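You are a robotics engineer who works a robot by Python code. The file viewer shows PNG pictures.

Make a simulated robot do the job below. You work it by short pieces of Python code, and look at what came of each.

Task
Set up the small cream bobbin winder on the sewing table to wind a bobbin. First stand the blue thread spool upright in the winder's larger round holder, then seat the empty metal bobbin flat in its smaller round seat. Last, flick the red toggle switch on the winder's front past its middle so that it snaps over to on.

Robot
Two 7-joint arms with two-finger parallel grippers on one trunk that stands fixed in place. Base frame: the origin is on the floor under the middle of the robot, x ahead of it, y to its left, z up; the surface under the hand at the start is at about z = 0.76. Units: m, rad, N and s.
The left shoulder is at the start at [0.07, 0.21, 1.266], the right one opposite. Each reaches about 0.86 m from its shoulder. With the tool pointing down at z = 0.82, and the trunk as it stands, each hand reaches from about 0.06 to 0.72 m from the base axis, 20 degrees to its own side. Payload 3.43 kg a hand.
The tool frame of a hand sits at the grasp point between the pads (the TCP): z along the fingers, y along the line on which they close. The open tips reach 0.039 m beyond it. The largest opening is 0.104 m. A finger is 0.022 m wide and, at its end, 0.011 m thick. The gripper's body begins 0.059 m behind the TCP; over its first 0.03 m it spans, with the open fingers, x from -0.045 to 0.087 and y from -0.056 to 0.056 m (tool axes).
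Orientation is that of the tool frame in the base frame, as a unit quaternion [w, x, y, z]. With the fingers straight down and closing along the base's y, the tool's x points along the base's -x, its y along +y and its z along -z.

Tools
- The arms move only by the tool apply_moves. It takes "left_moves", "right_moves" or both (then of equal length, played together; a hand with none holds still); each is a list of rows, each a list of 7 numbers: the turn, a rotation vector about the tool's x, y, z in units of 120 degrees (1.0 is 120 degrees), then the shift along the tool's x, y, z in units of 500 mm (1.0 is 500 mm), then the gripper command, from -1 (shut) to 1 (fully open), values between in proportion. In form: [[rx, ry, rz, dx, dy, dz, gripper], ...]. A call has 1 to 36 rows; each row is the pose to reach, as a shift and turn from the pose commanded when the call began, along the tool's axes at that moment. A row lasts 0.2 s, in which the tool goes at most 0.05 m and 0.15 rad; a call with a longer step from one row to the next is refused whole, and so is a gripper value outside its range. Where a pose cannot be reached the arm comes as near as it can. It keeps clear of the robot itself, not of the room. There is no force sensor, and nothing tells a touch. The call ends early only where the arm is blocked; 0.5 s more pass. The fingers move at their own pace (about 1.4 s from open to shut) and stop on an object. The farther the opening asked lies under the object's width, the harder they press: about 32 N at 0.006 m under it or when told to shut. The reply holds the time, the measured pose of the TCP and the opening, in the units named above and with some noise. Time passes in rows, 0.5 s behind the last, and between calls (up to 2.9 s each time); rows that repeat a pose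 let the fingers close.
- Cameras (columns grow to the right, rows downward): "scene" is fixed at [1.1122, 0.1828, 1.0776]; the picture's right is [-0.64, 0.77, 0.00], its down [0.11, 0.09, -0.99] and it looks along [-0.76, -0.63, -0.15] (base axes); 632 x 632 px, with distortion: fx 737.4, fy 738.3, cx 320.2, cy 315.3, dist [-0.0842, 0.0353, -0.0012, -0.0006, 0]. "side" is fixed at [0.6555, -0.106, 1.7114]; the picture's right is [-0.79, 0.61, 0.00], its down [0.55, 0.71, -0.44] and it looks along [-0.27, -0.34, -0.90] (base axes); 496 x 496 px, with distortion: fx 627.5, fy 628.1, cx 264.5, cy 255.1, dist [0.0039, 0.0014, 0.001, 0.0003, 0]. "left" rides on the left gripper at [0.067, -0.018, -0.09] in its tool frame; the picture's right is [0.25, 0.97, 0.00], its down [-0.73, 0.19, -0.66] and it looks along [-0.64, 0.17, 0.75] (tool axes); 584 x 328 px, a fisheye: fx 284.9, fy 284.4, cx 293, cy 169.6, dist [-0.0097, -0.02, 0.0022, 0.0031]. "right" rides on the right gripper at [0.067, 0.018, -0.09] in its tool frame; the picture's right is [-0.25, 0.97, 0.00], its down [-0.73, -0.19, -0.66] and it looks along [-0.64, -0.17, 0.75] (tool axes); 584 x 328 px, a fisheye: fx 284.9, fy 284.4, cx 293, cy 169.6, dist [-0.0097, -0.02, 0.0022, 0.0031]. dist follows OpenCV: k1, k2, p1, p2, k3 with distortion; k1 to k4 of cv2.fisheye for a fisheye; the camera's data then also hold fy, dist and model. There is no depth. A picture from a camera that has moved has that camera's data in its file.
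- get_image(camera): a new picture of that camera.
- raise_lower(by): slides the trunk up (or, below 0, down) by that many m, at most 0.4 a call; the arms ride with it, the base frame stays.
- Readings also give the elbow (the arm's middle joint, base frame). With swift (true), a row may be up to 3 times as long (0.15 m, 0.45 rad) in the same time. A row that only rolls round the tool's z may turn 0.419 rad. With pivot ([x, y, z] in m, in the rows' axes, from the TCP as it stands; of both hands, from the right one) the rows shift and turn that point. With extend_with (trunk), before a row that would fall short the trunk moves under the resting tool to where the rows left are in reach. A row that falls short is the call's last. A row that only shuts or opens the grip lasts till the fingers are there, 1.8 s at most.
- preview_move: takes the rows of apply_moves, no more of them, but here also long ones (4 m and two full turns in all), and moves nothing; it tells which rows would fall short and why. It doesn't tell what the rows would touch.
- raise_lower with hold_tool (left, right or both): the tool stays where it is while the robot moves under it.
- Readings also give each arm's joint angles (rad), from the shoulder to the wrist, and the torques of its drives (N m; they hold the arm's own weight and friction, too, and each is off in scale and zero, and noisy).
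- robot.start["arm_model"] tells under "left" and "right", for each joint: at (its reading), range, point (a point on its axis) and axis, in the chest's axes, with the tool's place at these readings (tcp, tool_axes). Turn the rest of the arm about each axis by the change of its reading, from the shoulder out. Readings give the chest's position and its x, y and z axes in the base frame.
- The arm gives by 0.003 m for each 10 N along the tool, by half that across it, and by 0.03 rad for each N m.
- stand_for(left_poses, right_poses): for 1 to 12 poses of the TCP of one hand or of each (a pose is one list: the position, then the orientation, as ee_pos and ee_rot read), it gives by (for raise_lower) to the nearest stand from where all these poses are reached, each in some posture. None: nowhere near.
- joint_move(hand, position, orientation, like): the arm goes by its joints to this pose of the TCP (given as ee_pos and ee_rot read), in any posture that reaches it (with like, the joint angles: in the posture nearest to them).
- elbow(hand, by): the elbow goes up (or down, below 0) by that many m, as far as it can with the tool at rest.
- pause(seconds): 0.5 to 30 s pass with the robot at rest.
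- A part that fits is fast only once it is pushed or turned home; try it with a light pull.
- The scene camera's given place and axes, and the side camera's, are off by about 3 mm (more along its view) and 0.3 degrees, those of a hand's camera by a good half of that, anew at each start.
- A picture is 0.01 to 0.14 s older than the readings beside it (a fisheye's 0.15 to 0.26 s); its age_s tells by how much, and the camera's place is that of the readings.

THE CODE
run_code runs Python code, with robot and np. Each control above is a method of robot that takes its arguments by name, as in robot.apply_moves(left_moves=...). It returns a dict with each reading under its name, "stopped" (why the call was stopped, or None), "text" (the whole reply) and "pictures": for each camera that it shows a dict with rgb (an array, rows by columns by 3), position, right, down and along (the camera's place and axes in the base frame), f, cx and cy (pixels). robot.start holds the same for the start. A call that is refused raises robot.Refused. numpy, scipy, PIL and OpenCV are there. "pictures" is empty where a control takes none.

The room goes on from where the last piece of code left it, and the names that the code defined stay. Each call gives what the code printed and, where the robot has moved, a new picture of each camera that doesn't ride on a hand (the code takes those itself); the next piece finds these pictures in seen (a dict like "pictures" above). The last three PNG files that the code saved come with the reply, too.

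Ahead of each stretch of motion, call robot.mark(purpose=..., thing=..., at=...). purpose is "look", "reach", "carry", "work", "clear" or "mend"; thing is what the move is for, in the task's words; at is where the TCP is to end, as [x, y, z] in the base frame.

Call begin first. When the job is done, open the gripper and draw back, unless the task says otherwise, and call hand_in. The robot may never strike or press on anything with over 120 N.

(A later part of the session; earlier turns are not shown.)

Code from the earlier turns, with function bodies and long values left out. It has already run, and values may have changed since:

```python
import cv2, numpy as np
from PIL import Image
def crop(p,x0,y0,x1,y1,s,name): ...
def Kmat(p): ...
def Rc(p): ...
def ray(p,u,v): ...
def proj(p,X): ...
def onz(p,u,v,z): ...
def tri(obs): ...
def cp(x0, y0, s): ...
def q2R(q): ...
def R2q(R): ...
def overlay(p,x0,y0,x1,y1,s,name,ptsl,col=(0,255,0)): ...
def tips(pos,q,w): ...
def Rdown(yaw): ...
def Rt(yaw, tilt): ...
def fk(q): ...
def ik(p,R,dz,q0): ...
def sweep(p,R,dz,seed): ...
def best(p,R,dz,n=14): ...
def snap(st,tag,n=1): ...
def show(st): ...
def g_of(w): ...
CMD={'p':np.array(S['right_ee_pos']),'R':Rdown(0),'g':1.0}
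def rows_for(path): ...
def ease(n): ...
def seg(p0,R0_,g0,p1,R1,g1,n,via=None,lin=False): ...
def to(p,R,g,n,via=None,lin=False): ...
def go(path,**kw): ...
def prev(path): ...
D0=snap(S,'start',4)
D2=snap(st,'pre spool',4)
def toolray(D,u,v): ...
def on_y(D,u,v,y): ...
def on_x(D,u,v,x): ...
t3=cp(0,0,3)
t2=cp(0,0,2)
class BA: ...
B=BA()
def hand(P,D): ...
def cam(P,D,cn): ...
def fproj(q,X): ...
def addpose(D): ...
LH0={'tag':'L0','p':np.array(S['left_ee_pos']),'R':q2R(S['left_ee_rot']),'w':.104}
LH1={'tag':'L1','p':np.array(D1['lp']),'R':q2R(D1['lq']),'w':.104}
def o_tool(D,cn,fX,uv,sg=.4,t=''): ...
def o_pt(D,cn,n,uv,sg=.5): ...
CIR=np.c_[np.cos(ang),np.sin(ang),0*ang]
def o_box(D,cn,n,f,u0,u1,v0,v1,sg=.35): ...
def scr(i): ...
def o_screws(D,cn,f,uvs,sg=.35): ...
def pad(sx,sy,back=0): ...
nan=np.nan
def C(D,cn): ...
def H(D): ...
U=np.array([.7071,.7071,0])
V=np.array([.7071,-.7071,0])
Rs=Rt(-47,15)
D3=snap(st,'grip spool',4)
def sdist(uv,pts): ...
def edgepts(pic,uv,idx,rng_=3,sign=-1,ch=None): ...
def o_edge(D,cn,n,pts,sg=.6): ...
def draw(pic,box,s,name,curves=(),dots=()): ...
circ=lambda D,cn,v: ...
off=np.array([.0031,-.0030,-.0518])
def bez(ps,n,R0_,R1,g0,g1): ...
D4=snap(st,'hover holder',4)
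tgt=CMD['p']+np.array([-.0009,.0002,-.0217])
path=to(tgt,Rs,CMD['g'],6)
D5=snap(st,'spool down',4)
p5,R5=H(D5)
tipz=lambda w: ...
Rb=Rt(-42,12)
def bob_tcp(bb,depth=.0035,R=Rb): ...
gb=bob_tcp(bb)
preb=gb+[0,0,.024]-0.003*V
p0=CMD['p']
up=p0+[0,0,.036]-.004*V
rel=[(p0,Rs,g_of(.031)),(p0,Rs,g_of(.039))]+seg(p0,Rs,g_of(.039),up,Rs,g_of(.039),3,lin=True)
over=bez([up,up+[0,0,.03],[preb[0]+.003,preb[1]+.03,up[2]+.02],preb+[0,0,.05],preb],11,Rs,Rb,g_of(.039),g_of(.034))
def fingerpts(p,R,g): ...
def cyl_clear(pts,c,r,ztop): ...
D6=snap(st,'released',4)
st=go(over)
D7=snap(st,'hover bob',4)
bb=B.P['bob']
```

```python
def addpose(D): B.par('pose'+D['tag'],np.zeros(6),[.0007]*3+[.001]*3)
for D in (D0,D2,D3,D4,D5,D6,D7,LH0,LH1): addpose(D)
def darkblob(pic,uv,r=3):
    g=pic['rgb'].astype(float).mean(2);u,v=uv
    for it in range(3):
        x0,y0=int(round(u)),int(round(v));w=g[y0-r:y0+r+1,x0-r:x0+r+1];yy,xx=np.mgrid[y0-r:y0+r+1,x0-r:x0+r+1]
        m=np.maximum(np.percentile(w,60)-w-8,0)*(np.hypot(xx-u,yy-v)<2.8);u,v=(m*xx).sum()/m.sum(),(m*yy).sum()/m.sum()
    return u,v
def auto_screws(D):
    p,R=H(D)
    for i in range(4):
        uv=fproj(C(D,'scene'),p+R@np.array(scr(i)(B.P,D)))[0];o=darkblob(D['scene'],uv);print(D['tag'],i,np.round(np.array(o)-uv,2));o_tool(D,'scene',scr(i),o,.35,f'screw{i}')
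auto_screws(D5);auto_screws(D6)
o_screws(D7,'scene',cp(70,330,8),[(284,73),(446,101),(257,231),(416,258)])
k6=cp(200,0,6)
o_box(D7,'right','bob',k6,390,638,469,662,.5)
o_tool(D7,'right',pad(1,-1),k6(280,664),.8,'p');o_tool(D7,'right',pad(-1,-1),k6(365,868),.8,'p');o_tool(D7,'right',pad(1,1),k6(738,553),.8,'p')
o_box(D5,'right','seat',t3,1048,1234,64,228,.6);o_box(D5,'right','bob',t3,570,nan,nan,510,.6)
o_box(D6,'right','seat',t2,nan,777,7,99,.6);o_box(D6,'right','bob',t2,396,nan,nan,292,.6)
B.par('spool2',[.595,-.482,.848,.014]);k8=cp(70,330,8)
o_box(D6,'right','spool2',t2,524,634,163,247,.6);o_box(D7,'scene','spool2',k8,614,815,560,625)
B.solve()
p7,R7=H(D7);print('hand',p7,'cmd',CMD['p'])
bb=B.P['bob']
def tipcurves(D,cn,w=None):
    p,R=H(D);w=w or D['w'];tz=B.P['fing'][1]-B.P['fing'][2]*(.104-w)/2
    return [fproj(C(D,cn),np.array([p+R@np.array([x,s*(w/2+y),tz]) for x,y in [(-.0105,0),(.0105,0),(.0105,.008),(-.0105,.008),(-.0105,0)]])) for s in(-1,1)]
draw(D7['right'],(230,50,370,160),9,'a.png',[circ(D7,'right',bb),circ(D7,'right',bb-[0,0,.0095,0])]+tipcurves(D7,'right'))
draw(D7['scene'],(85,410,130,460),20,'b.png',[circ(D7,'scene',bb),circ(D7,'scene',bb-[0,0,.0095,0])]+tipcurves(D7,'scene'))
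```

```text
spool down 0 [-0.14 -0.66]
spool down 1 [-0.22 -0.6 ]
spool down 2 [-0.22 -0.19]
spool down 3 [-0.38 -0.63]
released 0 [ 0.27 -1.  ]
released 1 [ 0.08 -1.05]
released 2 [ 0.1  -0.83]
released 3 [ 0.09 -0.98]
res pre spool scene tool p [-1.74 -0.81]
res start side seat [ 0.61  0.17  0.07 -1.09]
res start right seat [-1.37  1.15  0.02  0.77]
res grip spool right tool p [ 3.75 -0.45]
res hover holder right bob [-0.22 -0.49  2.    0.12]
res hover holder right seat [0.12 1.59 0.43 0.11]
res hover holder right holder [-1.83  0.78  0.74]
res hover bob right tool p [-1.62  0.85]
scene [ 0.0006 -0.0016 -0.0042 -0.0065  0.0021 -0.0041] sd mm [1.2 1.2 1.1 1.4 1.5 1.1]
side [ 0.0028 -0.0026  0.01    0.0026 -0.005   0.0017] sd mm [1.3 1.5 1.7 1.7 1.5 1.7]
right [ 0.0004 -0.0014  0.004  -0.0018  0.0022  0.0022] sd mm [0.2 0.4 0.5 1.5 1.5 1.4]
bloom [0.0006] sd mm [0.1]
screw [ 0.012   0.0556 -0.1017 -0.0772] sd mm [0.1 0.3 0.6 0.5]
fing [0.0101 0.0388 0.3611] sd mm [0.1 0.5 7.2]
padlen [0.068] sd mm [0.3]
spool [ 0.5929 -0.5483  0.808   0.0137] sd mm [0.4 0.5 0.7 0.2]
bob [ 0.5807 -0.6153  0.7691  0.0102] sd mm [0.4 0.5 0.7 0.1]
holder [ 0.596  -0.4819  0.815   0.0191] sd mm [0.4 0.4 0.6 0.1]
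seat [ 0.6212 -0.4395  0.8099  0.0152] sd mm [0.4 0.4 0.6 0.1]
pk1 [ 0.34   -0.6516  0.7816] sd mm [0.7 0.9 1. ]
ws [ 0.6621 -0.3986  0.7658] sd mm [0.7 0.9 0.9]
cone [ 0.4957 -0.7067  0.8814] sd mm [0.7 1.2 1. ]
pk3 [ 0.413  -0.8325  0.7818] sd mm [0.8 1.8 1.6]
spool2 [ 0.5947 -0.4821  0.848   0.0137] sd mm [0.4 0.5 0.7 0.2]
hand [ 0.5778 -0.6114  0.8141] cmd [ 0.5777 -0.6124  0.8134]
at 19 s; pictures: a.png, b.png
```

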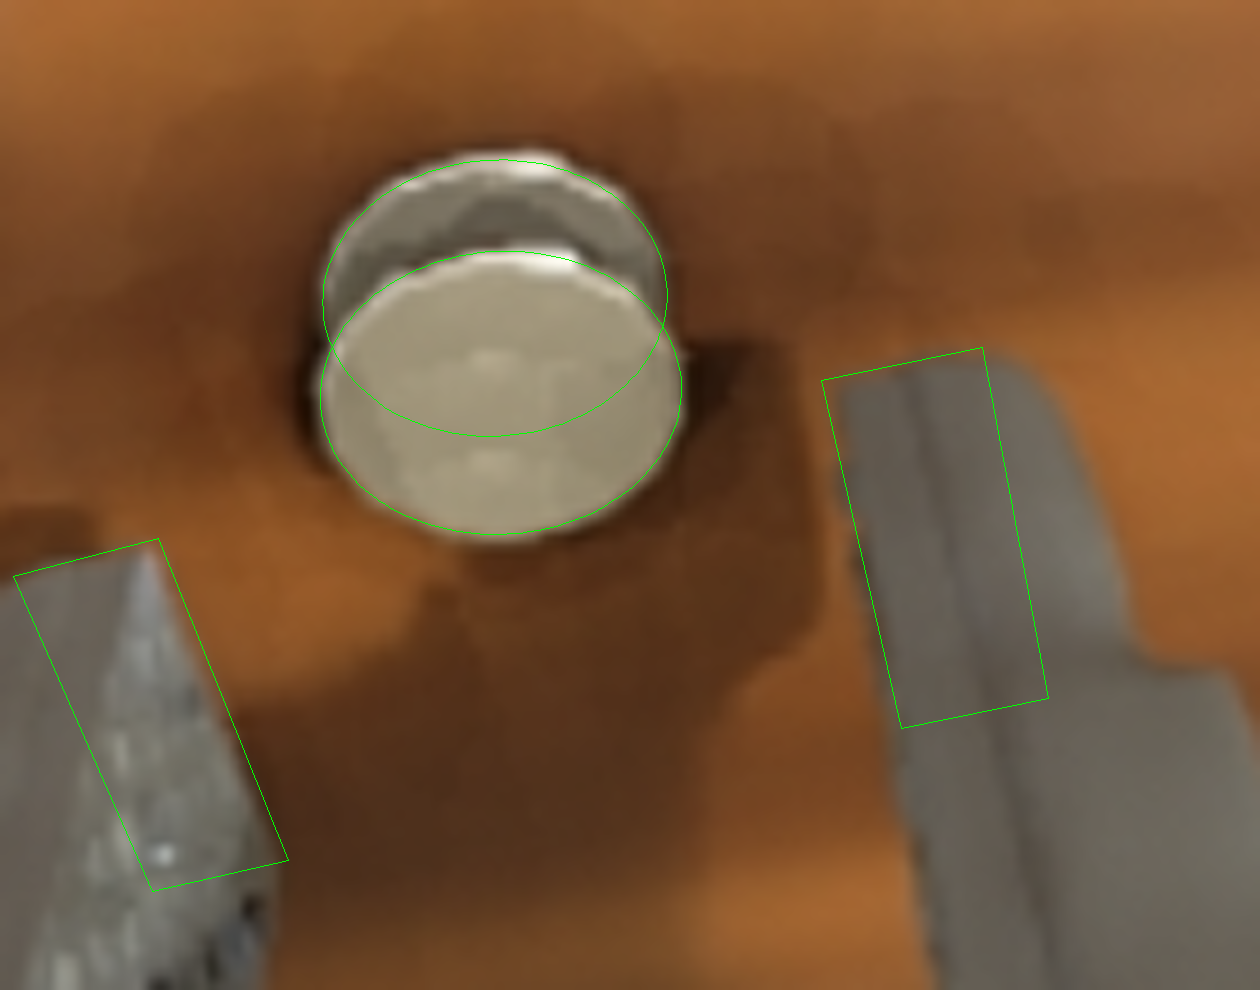

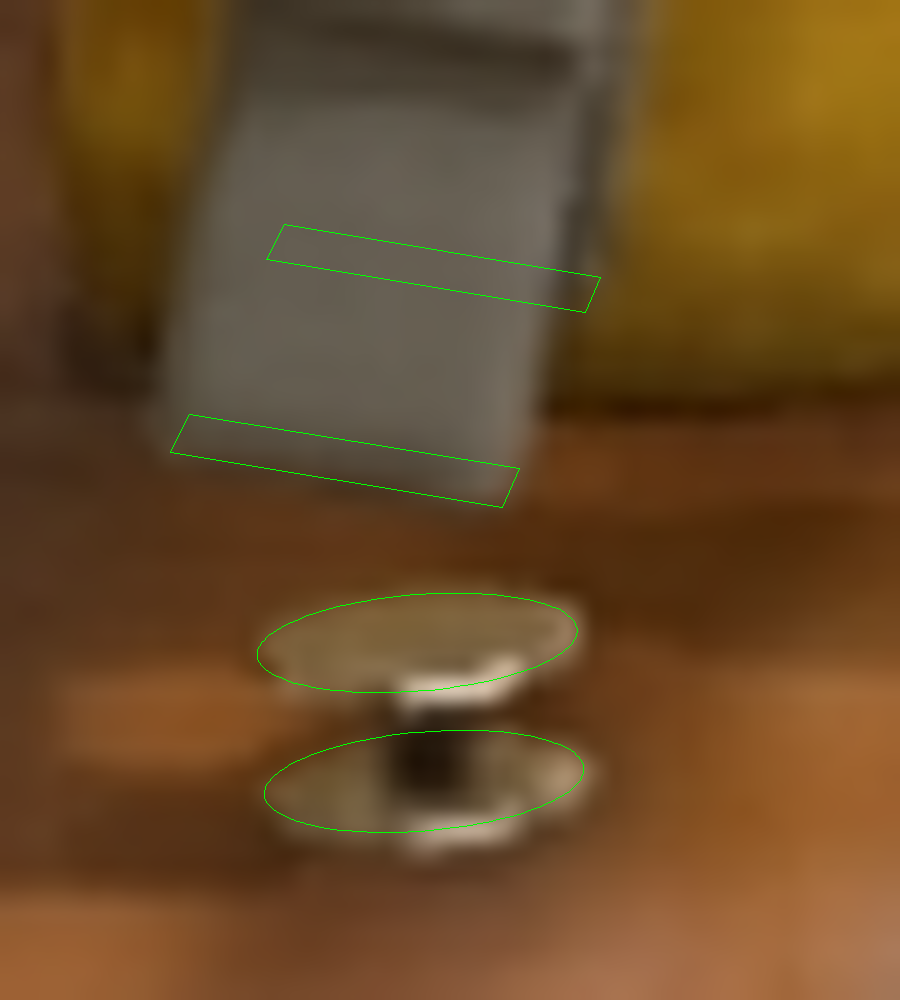

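```python
gb=bob_tcp(B.P['bob'],.004)
tgt=gb-(p7-CMD['p'])
robot.mark(purpose='reach',thing='empty metal bobbin',at=gb.round(4).tolist())
path=to(tgt,Rb,g_of(.030),5)+[(tgt,Rb,g_of(.0172))]
prev(path)
st=go(path)
D8=snap(st,'grip bob',4);addpose(D8)
bb=B.P['bob']
draw(D8['right'],(220,60,360,180),9,'a.png',[circ(D8,'right',bb),circ(D8,'right',bb-[0,0,.0105,0])])
draw(D8['scene'],(85,420,130,470),20,'b.png',[circ(D8,'scene',bb),circ(D8,'scene',bb-[0,0,.0105,0])]+tipcurves(D8,'scene'))
```

```text
every row is in reach
{'stopped': None, 'clock': 21.5, 'right_ee_pos': [0.5796, -0.6141, 0.7909], 'right_ee_rot': [0.096, 0.356, 0.929, -0.038], 'right_gripper_width': 0.0207, 'right_joint angles': [-1.154, 2.393, 0.269, 0.857, -0.728, 0.672, 2.632], 'right_joint torques': [19.34, 6.44, 3.22, -5.53, 0.3, -0.03, 0.01], 'right_elbow': [0.3263, -0.4468, 1.1077], 'chest position': [0.0035, -0.0023, 1.0277]}
cmd [ 0.5798 -0.6156  0.7884] err mm [-0.1884  1.5343  2.4538] rot err [0.0001 0.0035 0.0009]
at 22 s; pictures: scene, side, a.png, b.png
```

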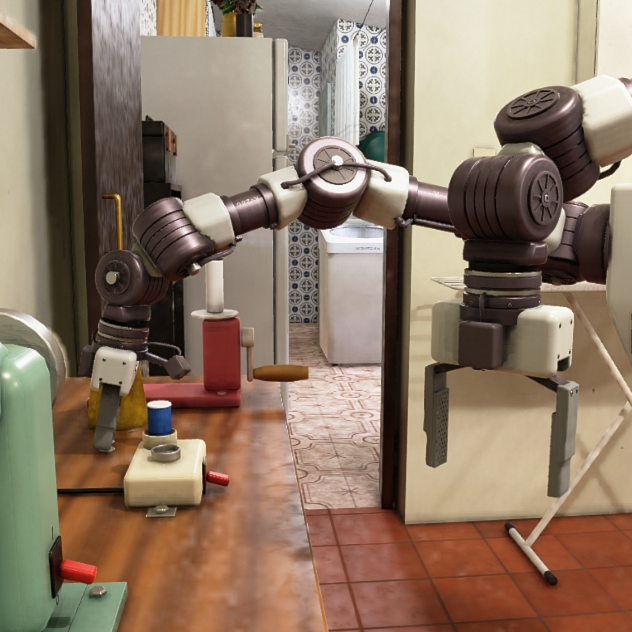

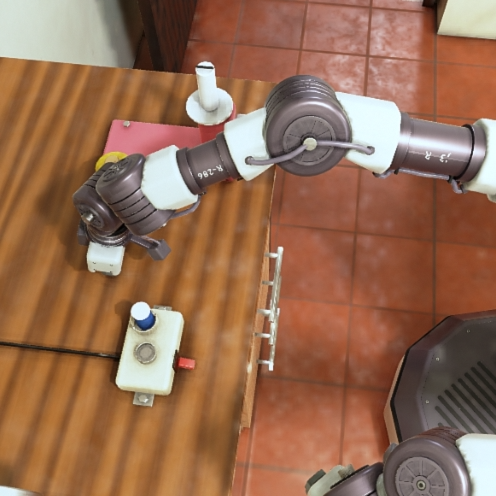

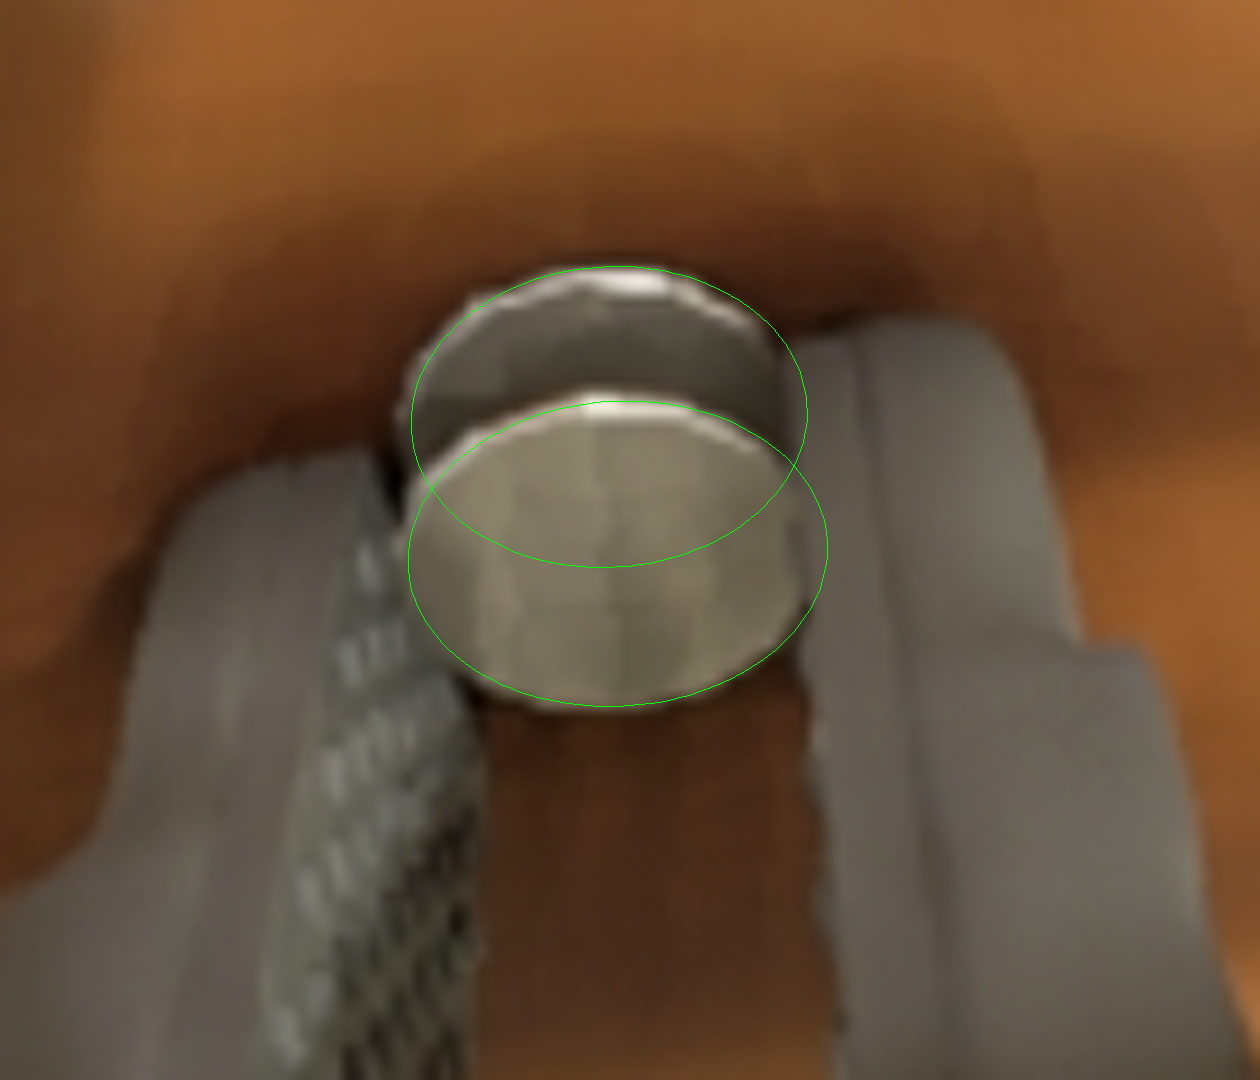

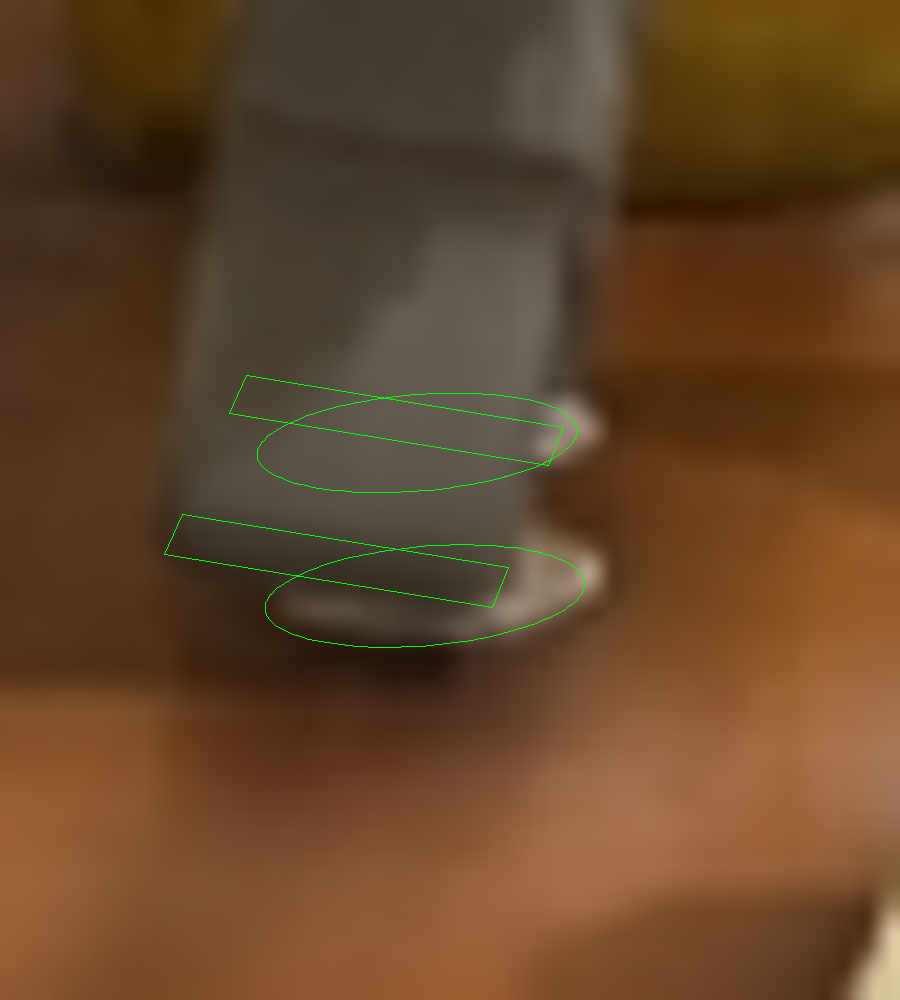

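```python
auto_screws(D8)
B.solve(False);p8,R8=H(D8);print('hand',p8,'cmd',CMD['p'])
Z=np.array([0,0,1.])
def lever(x):
    u,v,z,th,L,W,T=x   # tip-face centre, angle, length, width, thickness
    ax=-V*np.cos(th)+Z*np.sin(th);n=V*np.sin(th)+Z*np.cos(th);c0=u*U+v*V+z*Z
    return np.array([c0-ax*l+U*w*W/2+n*t*T/2 for l in(0,L) for w in(-1,1) for t in(-1,1)])
def redmask(pic,box,s=8):
    x0,y0,x1,y1=box;im=cv2.resize(pic['rgb'][y0:y1,x0:x1],None,fx=s,fy=s,interpolation=cv2.INTER_CUBIC).astype(float)
    return im
x=np.array([.1285,.6835,.7725,-.24,.023,.016,.008])
edges=[(0,1),(2,3),(4,5),(6,7),(0,2),(1,3),(4,6),(5,7),(0,4),(1,5),(2,6),(3,7)]
def levercurves(D,cn,x):
    uv=fproj(C(D,cn),lever(x));return [uv[list(e)] for e in edges]
def tableline(D,cn): return fproj(C(D,cn),np.array([.1285*U+v*V+.759*Z for v in (.67,.71)]))
draw(D2['scene'],(190,450,240,500),20,'a.png',levercurves(D2,'scene',x)+[tableline(D2,'scene')])
draw(D2['side'],(165,340,210,385),20,'b.png',levercurves(D2,'side',x))
draw(D0['right'],(360,130,400,175),20,'c.png',levercurves(D0,'right',x))
```

```text
grip bob 0 [-0.2   0.54]
grip bob 1 [-0.02  0.44]
grip bob 2 [-0.1   0.59]
grip bob 3 [-0.18  0.65]
res pre spool scene tool p [-1.73 -0.81]
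res start side seat [ 0.61  0.17  0.07 -1.09]
res start right seat [-1.37  1.15  0.01  0.77]
res grip spool right tool p [ 3.74 -0.44]
res hover holder right bob [-0.22 -0.5   2.01  0.12]
res hover holder right seat [0.13 1.59 0.43 0.11]
res hover holder right holder [-1.83  0.78  0.74]
res hover bob right tool p [-1.62  0.85]
hand [ 0.5796 -0.6145  0.7887] cmd [ 0.5798 -0.6156  0.7884]
at 22 s; pictures: a.png, b.png, c.png
```

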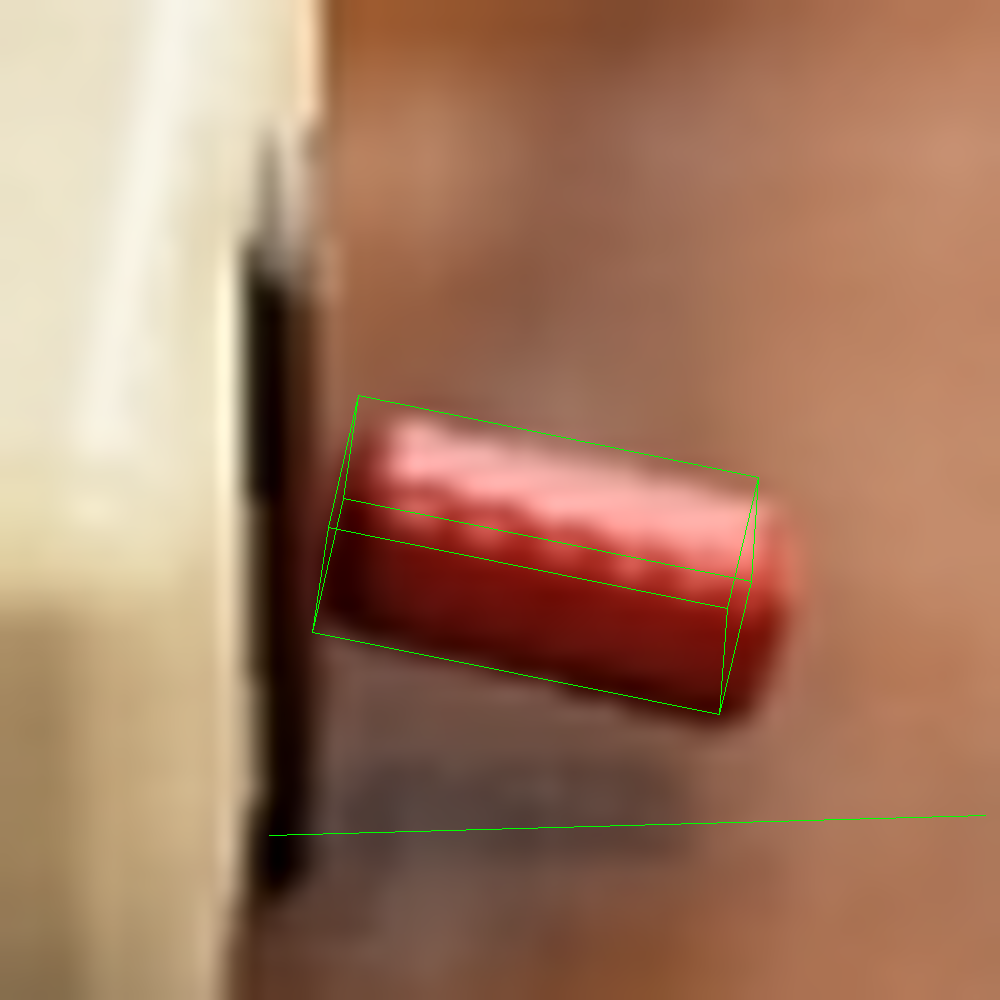

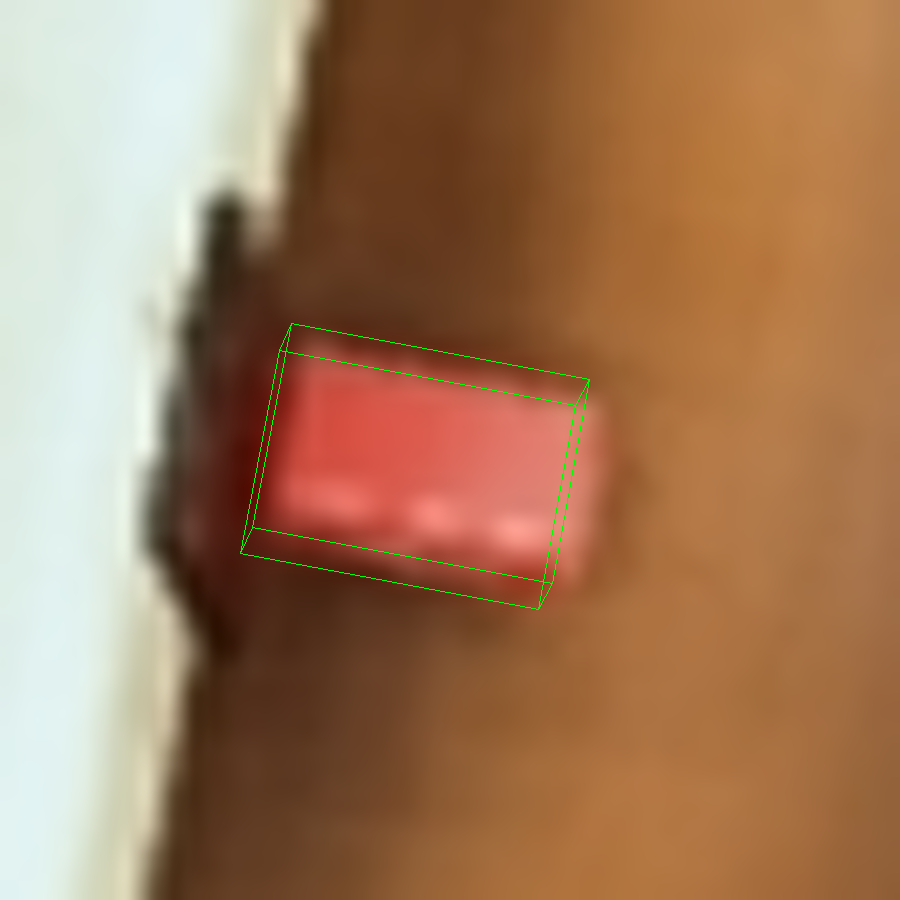

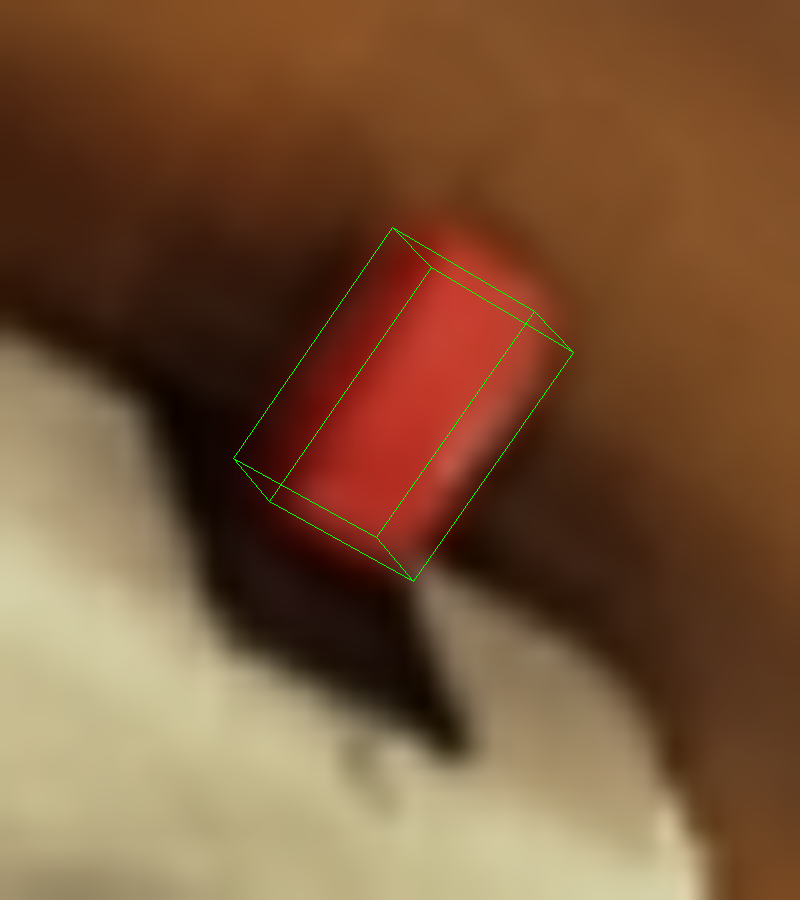

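```python
qn=np.array(st['right_joint angles'])
for yaw in (-45,-38):
  for t in (-10,-5,0,5,10):
    R=Rt(yaw,t);p=.1285*U+.684*V+.766*Z-R[:,2]*.023
    for dz in (-.238,-.28):
        o=sweep(p,R,dz,[-1,2.45,0.6,1.3,-1.1,0.4,2.9]);o.sort(key=lambda x:-x[0]);print(yaw,t,dz,o[:1])
se=B.P['seat']
for yaw in (-55,-45,-42,0,10):
    R=Rt(yaw,12);p=bob_tcp([se[0],se[1],.8165],.004,R)
    o=sweep(p,R,-.238,[-1,2.45,0.6,1.3,-1.1,0.4,2.9]);o.sort(key=lambda x:-x[0]);print('seat',yaw,o[:1])
```

```text
-45 -10 -0.238 [(np.float64(-0.06), array([-1.14,  2.62,  0.4 ,  1.09, -0.87,  0.91,  2.96]), array([ 0.37, -0.37,  1.13]))]
-45 -10 -0.28 [(np.float64(-0.05), array([-1.16,  2.62,  0.6 ,  0.94, -1.25,  0.88,  2.68]), array([ 0.37, -0.37,  1.09]))]
-45 -5 -0.238 [(np.float64(0.0), array([-1.15,  2.55,  0.6 ,  1.16, -1.04,  0.68,  2.9 ]), array([ 0.36, -0.39,  1.13]))]
-45 -5 -0.28 [(np.float64(0.0), array([-1.08,  2.56,  0.6 ,  1.14, -1.13,  0.73,  2.85]), array([ 0.35, -0.39,  1.11]))]
-45 0 -0.238 [(np.float64(0.01), array([-1.1 ,  2.52,  0.6 ,  1.29, -1.  ,  0.54,  3.  ]), array([ 0.35, -0.4 ,  1.14]))]
-45 0 -0.28 [(np.float64(0.05), array([-1.1 ,  2.48,  0.8 ,  1.22, -1.25,  0.5 ,  2.86]), array([ 0.34, -0.41,  1.1 ]))]
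-45 5 -0.238 [(np.float64(0.01), array([-1.14,  2.44,  0.8 ,  1.36, -1.14,  0.33,  2.98]), array([ 0.34, -0.42,  1.13]))]
-45 5 -0.28 [(np.float64(0.05), array([-1.06,  2.45,  0.8 ,  1.35, -1.22,  0.38,  2.96]), array([ 0.33, -0.42,  1.11]))]
-45 10 -0.238 [(np.float64(-0.06), array([-1.12,  2.42,  0.8 ,  1.47, -1.13,  0.2 ,  3.06]), array([ 0.33, -0.43,  1.13]))]
-45 10 -0.28 [(np.float64(0.02), array([-1.13,  2.38,  1.  ,  1.43, -1.33,  0.18,  2.98]), array([ 0.33, -0.44,  1.09]))]
-38 -10 -0.238 [(np.float64(-0.08), array([-1.15,  2.64,  0.4 ,  1.06, -0.9 ,  0.92,  2.82]), array([ 0.37, -0.37,  1.13]))]
-38 -10 -0.28 [(np.float64(-0.08), array([-1.17,  2.64,  0.6 ,  0.9 , -1.29,  0.89,  2.52]), array([ 0.38, -0.36,  1.09]))]
-38 -5 -0.238 [(np.float64(-0.0), array([-1.15,  2.56,  0.6 ,  1.15, -1.06,  0.68,  2.78]), array([ 0.36, -0.39,  1.13]))]
-38 -5 -0.28 [(np.float64(-0.0), array([-1.15,  2.54,  0.8 ,  1.04, -1.34,  0.63,  2.59]), array([ 0.36, -0.39,  1.09]))]
-38 0 -0.238 [(np.float64(0.05), array([-1.1 ,  2.52,  0.6 ,  1.29, -1.  ,  0.54,  2.87]), array([ 0.35, -0.4 ,  1.14]))]
-38 0 -0.28 [(np.float64(0.05), array([-1.1 ,  2.48,  0.8 ,  1.22, -1.25,  0.5 ,  2.73]), array([ 0.34, -0.41,  1.1 ]))]
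-38 5 -0.238 [(np.float64(0.05), array([-1.06,  2.49,  0.6 ,  1.41, -0.97,  0.4 ,  2.95]), array([ 0.34, -0.41,  1.15]))]
-38 5 -0.28 [(np.float64(0.09), array([-1.06,  2.44,  0.8 ,  1.36, -1.21,  0.38,  2.84]), array([ 0.33, -0.42,  1.11]))]
-38 10 -0.238 [(np.float64(0.03), array([-1.12,  2.4 ,  0.8 ,  1.48, -1.11,  0.2 ,  2.94]), array([ 0.33, -0.43,  1.13]))]
-38 10 -0.28 [(np.float64(0.08), array([-1.03,  2.41,  0.8 ,  1.48, -1.18,  0.26,  2.92]), array([ 0.32, -0.43,  1.11]))]
seat -55 [(np.float64(-0.0), array([-1.15,  2.54,  0.8 ,  1.03, -1.24,  0.35,  2.93]), array([ 0.36, -0.39,  1.13]))]
seat -45 [(np.float64(0.02), array([-1.07,  2.55,  0.6 ,  1.14, -1.05,  0.44,  2.89]), array([ 0.35, -0.39,  1.15]))]
seat -42 [(np.float64(0.03), array([-1.06,  2.54,  0.6 ,  1.15, -1.04,  0.44,  2.84]), array([ 0.35, -0.4 ,  1.15]))]
seat 0 [(np.float64(0.11), array([-1.04,  2.46,  0.6 ,  1.18, -0.93,  0.5 ,  2.11]), array([ 0.33, -0.42,  1.15]))]
seat 10 [(np.float64(0.11), array([-1.04,  2.45,  0.6 ,  1.16, -0.92,  0.54,  1.92]), array([ 0.33, -0.42,  1.15]))]
at 22 s; pictures: none, as the robot has not moved
```

```python
offb=B.P['bob'][:3]-.0005*U-p8;print(offb)
se=B.P['seat']
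hov=np.array([se[0],se[1],se[2]+.006+.0105])-offb-np.array([-.0005,.0007,.0004])
robot.mark(purpose='carry',thing='empty metal bobbin',at=(hov-[0,0,.0095]).round(4).tolist())
p0=CMD['p']
path=bez([p0,p0+[0,0,.08],p0+[0,0,.13]+.03*U,hov+[0,0,.07]+.02*V+.005*U,hov+[0,0,.06]+.003*U,hov],16,Rb,Rb,CMD['g'],CMD['g'])
gw=g_of(.0207)
for p,R,g in path:
    pts=np.vstack([fingerpts(p,R,gw),p+offb-[0,0,.0105]+.0105*CIR])
    print(p,round(cyl_clear(pts,B.P['spool2'],.014,.848),4),round(cyl_clear(pts,B.P['holder'],.0193,.815),4),round(pts[:,2].min(),4))
prev(path+[(hov-[0,0,.011],Rb,CMD['g'])])
```

```text
[ 0.0007 -0.0012 -0.0195]
[ 0.5801 -0.6153  0.8025] 0.0944 0.0895 0.7725
[ 0.5812 -0.6137  0.819 ] 0.0928 0.0895 0.789
[ 0.5835 -0.6097  0.8368] 0.0886 0.0875 0.8068
[ 0.5873 -0.6019  0.8546] 0.0827 0.0821 0.8247
[ 0.5926 -0.5891  0.8711] 0.0723 0.0748 0.8411
[ 0.5992 -0.571   0.8849] 0.0577 0.0677 0.855
[ 0.6062 -0.5485  0.8952] 0.0431 0.0631 0.8652
[ 0.6128 -0.5237  0.9014] 0.0323 0.0588 0.8714
[ 0.6183 -0.4991  0.9034] 0.0261 0.0584 0.8734
[ 0.622  -0.4775  0.9015] 0.0238 0.0565 0.8715
[ 0.6238 -0.4606  0.8962] 0.0216 0.0515 0.8662
[ 0.6241 -0.4492  0.8881] 0.0173 0.045 0.8581
[ 0.6234 -0.4426  0.878 ] 0.0147 0.0374 0.8481
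[ 0.6223 -0.4397  0.8669] 0.0148 0.0288 0.8369
[ 0.6214 -0.4388  0.8558] 0.015 0.0195 0.8258
[ 0.6209 -0.439   0.8456] 0.0143 0.0111 0.8156
every row is in reach
at 22 s; pictures: scene, side
```

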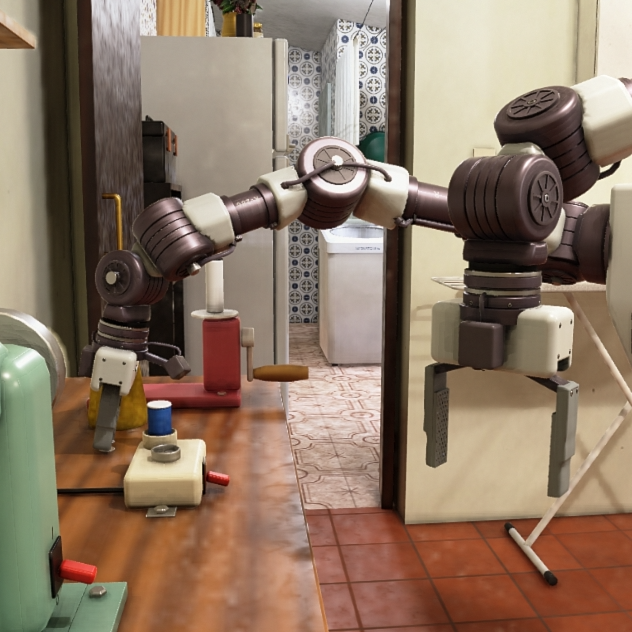

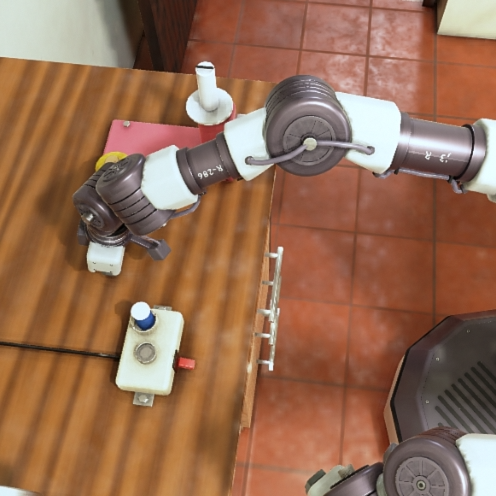

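```python
st=go(path)
D9=snap(st,'hover seat',4);addpose(D9);auto_screws(D9)
B.solve(False);p9,R9=H(D9);print('hand',p9,'cmd',CMD['p'])
bt=np.r_[p9+offb,.0105];se=B.P['seat']
draw(D9['right'],(200,20,380,180),8,'a.png',[circ(D9,'right',v) for v in (bt,bt-[0,0,.0105,0],se)])
draw(D9['scene'],(135,410,195,475),16,'b.png',[circ(D9,'scene',v) for v in (bt-[0,0,.0105,0],se)]+tipcurves(D9,'scene'))
```

```text
{'stopped': None, 'clock': 25.2, 'right_ee_pos': [0.6203, -0.4361, 0.8483], 'right_ee_rot': [0.099, 0.357, 0.928, -0.036], 'right_gripper_width': 0.0207, 'right_joint angles': [-1.073, 2.503, 0.754, 1.138, -1.182, 0.368, 2.768], 'right_joint torques': [21.19, 5.58, 5.44, -4.52, 0.22, 0.0, -0.02], 'right_elbow': [0.341, -0.4072, 1.15], 'chest position': [0.003, -0.0041, 1.0256]}
cmd [ 0.6209 -0.439   0.8456] err mm [-0.5884  2.8817  2.729 ] rot err [ 0.0018 -0.0038 -0.001 ]
hover seat 0 [ 1.44 -0.08]
hover seat 1 [ 1.42 -0.05]
hover seat 2 [ 1.34 -0.25]
hover seat 3 [ 1.46 -0.25]
res pre spool scene tool p [-1.74 -0.79]
res start side seat [ 0.61  0.16  0.06 -1.1 ]
res start right seat [-1.38  1.14  0.02  0.77]
res grip spool right tool p [ 3.73 -0.42]
res hover holder right bob [-0.23 -0.5   2.01  0.13]
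res hover holder right seat [0.13 1.59 0.43 0.11]
res hover holder right holder [-1.83  0.78  0.74]
res hover bob right tool p [-1.62  0.84]
hand [ 0.6204 -0.4367  0.847 ] cmd [ 0.6209 -0.439   0.8456]
at 25 s; pictures: scene, side, a.png, b.png
```

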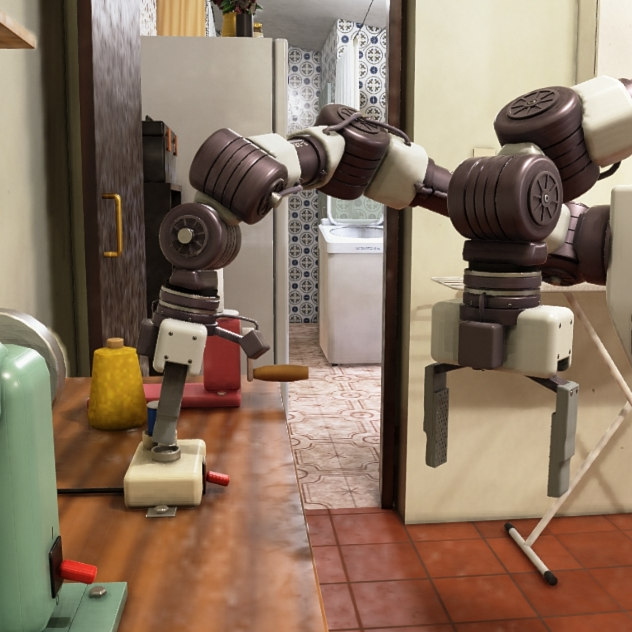

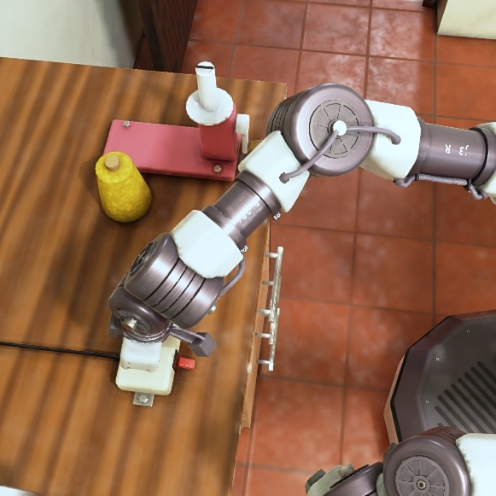

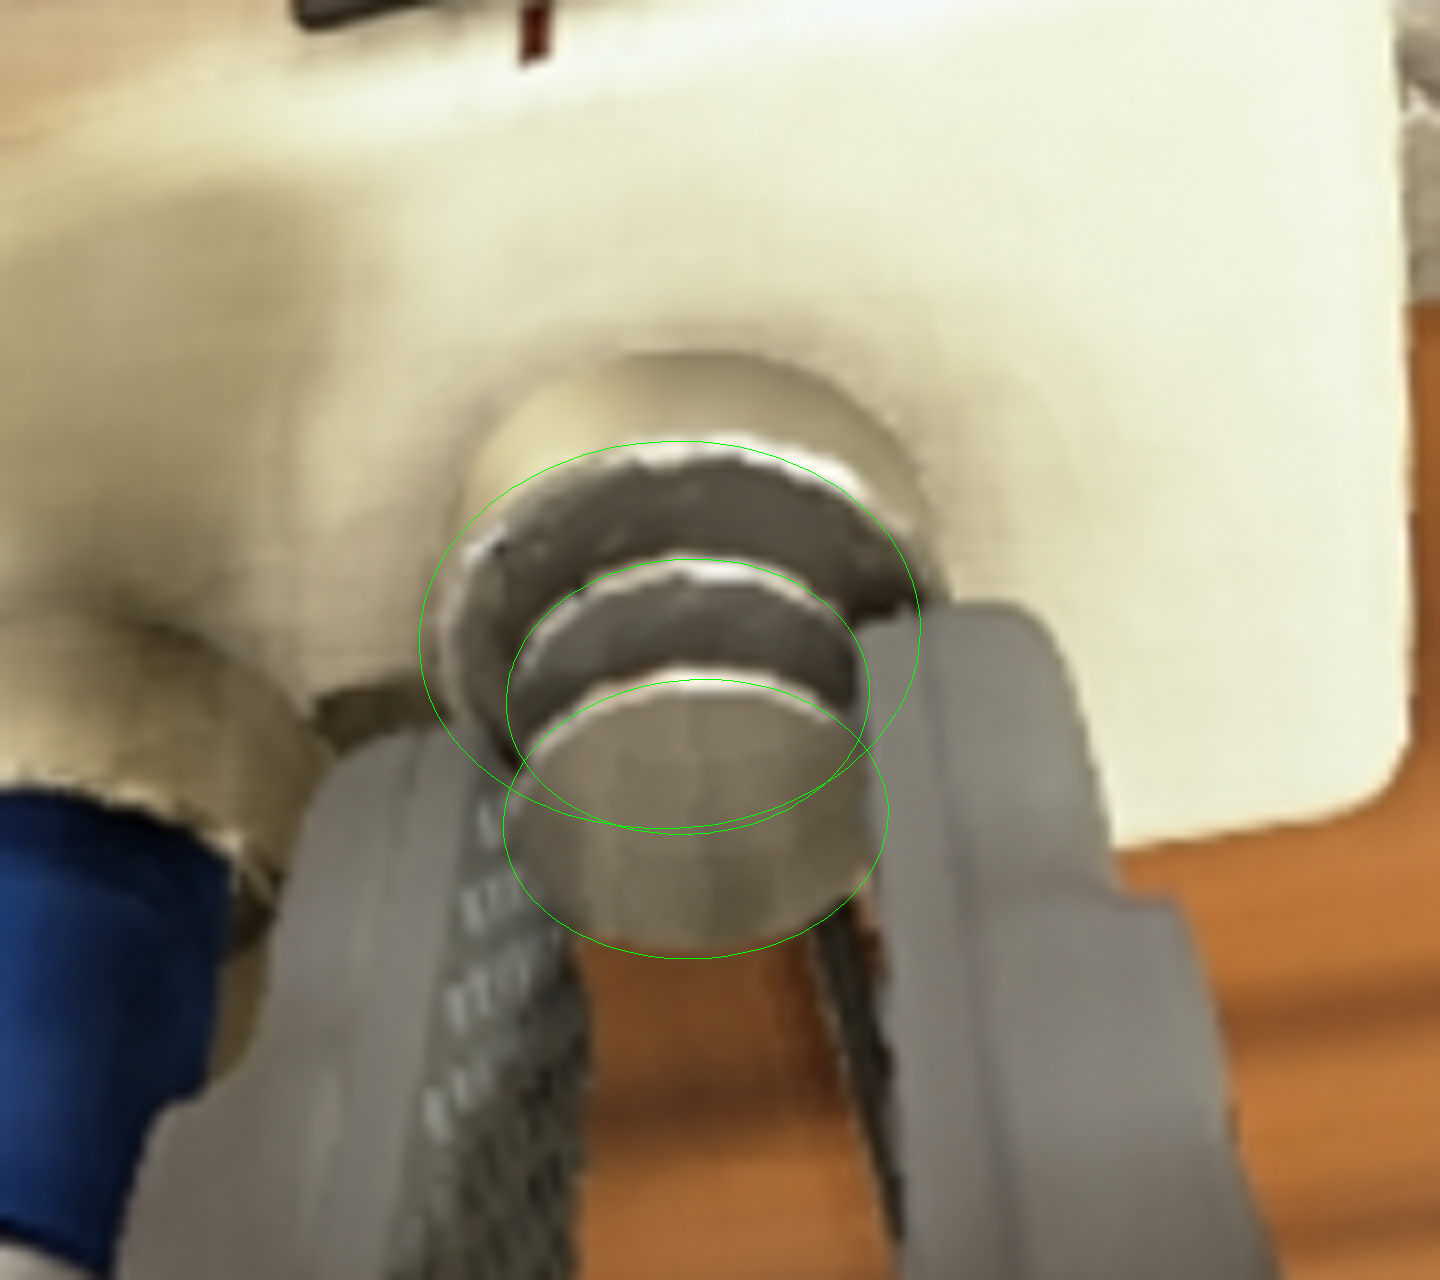

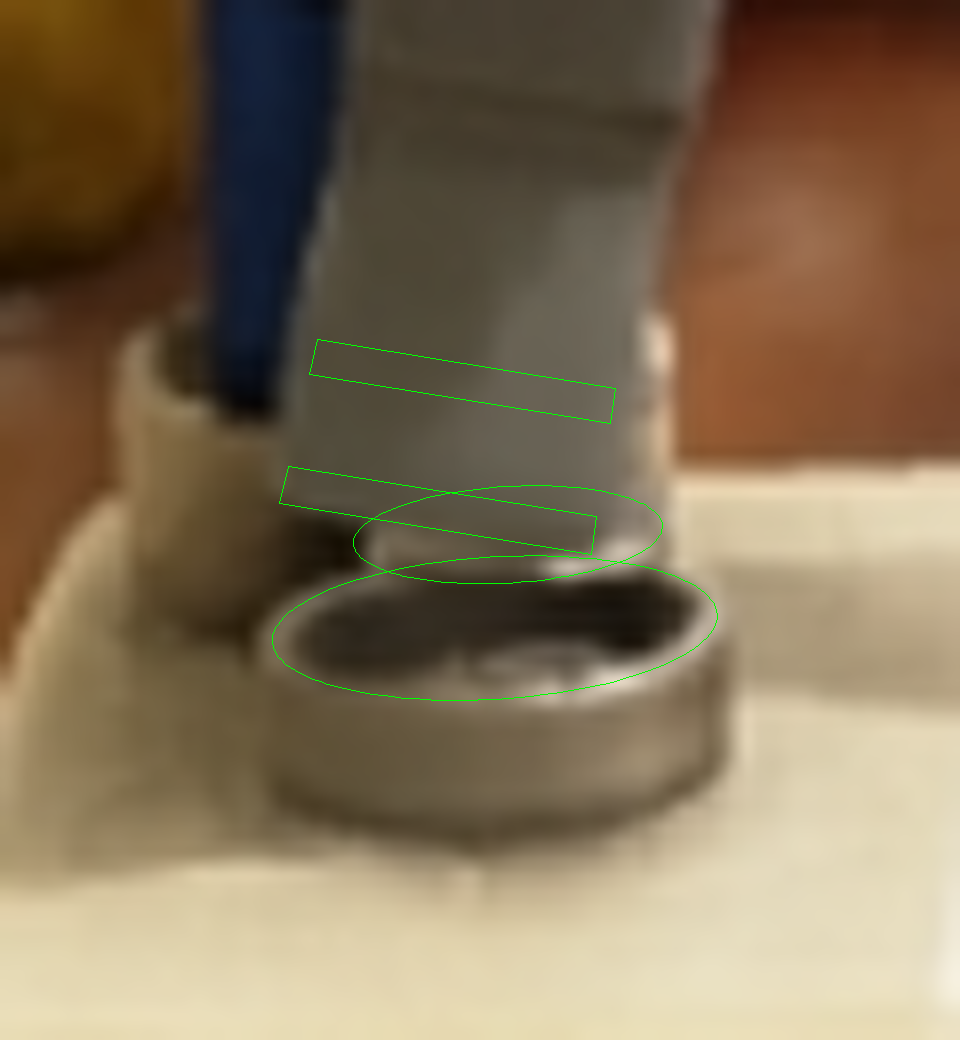

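```python
k=cp(200,20,8)
o_edge(D9,'right','seat',np.array([k(*p) for p in [(433,645),(458,550),(525,487),(610,448),(690,433),(765,436),(850,467),(912,522),(942,600)]]),.9)
B.solve(False);p9,R9=H(D9);se=B.P['seat']
bt=np.r_[p9+offb,.0105];d=bt[:3]-se[:3];print('hand',p9,'cmd',CMD['p'],'seat',se,'d',d,'du dv',d@U,d@V)
fp=fingerpts(p9,R9,g_of(.0207));print('lowest finger - rim',fp[:,2].min()-se[2])
draw(D9['right'],(200,20,380,180),8,'a.png',[circ(D9,'right',v) for v in (bt,bt-[0,0,.0105,0],se,se-[0,0,.01,0])])
Image.fromarray(D9['right']['rgb']).resize((1752,984),Image.BICUBIC).save('b.png')
draw(D5['right'],(330,5,425,85),12,'c.png',[circ(D5,'right',v) for v in (se,se-[0,0,.008,.002])])
```

```text
res pre spool scene tool p [-1.73 -0.82]
res start side seat [ 0.59  0.17  0.11 -1.04]
res start right seat [-1.34  1.19  0.03  0.79]
res grip spool right tool p [ 3.79 -0.4 ]
res hover holder right bob [-0.24 -0.51  2.02  0.13]
res hover holder right seat [0.19 1.69 0.4  0.12]
res hover holder right holder [-1.87  0.77  0.74]
res hover bob right tool p [-1.64  0.83]
hand [ 0.6197 -0.4375  0.8468] cmd [ 0.6209 -0.439   0.8456] seat [ 0.6214 -0.4394  0.81    0.0152] d [-0.0009  0.0007  0.0174] du dv -0.00017998072284852536 -0.0011584561543210217
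lowest finger - rim 0.011071869505578702
at 25 s; pictures: a.png, b.png, c.png
```

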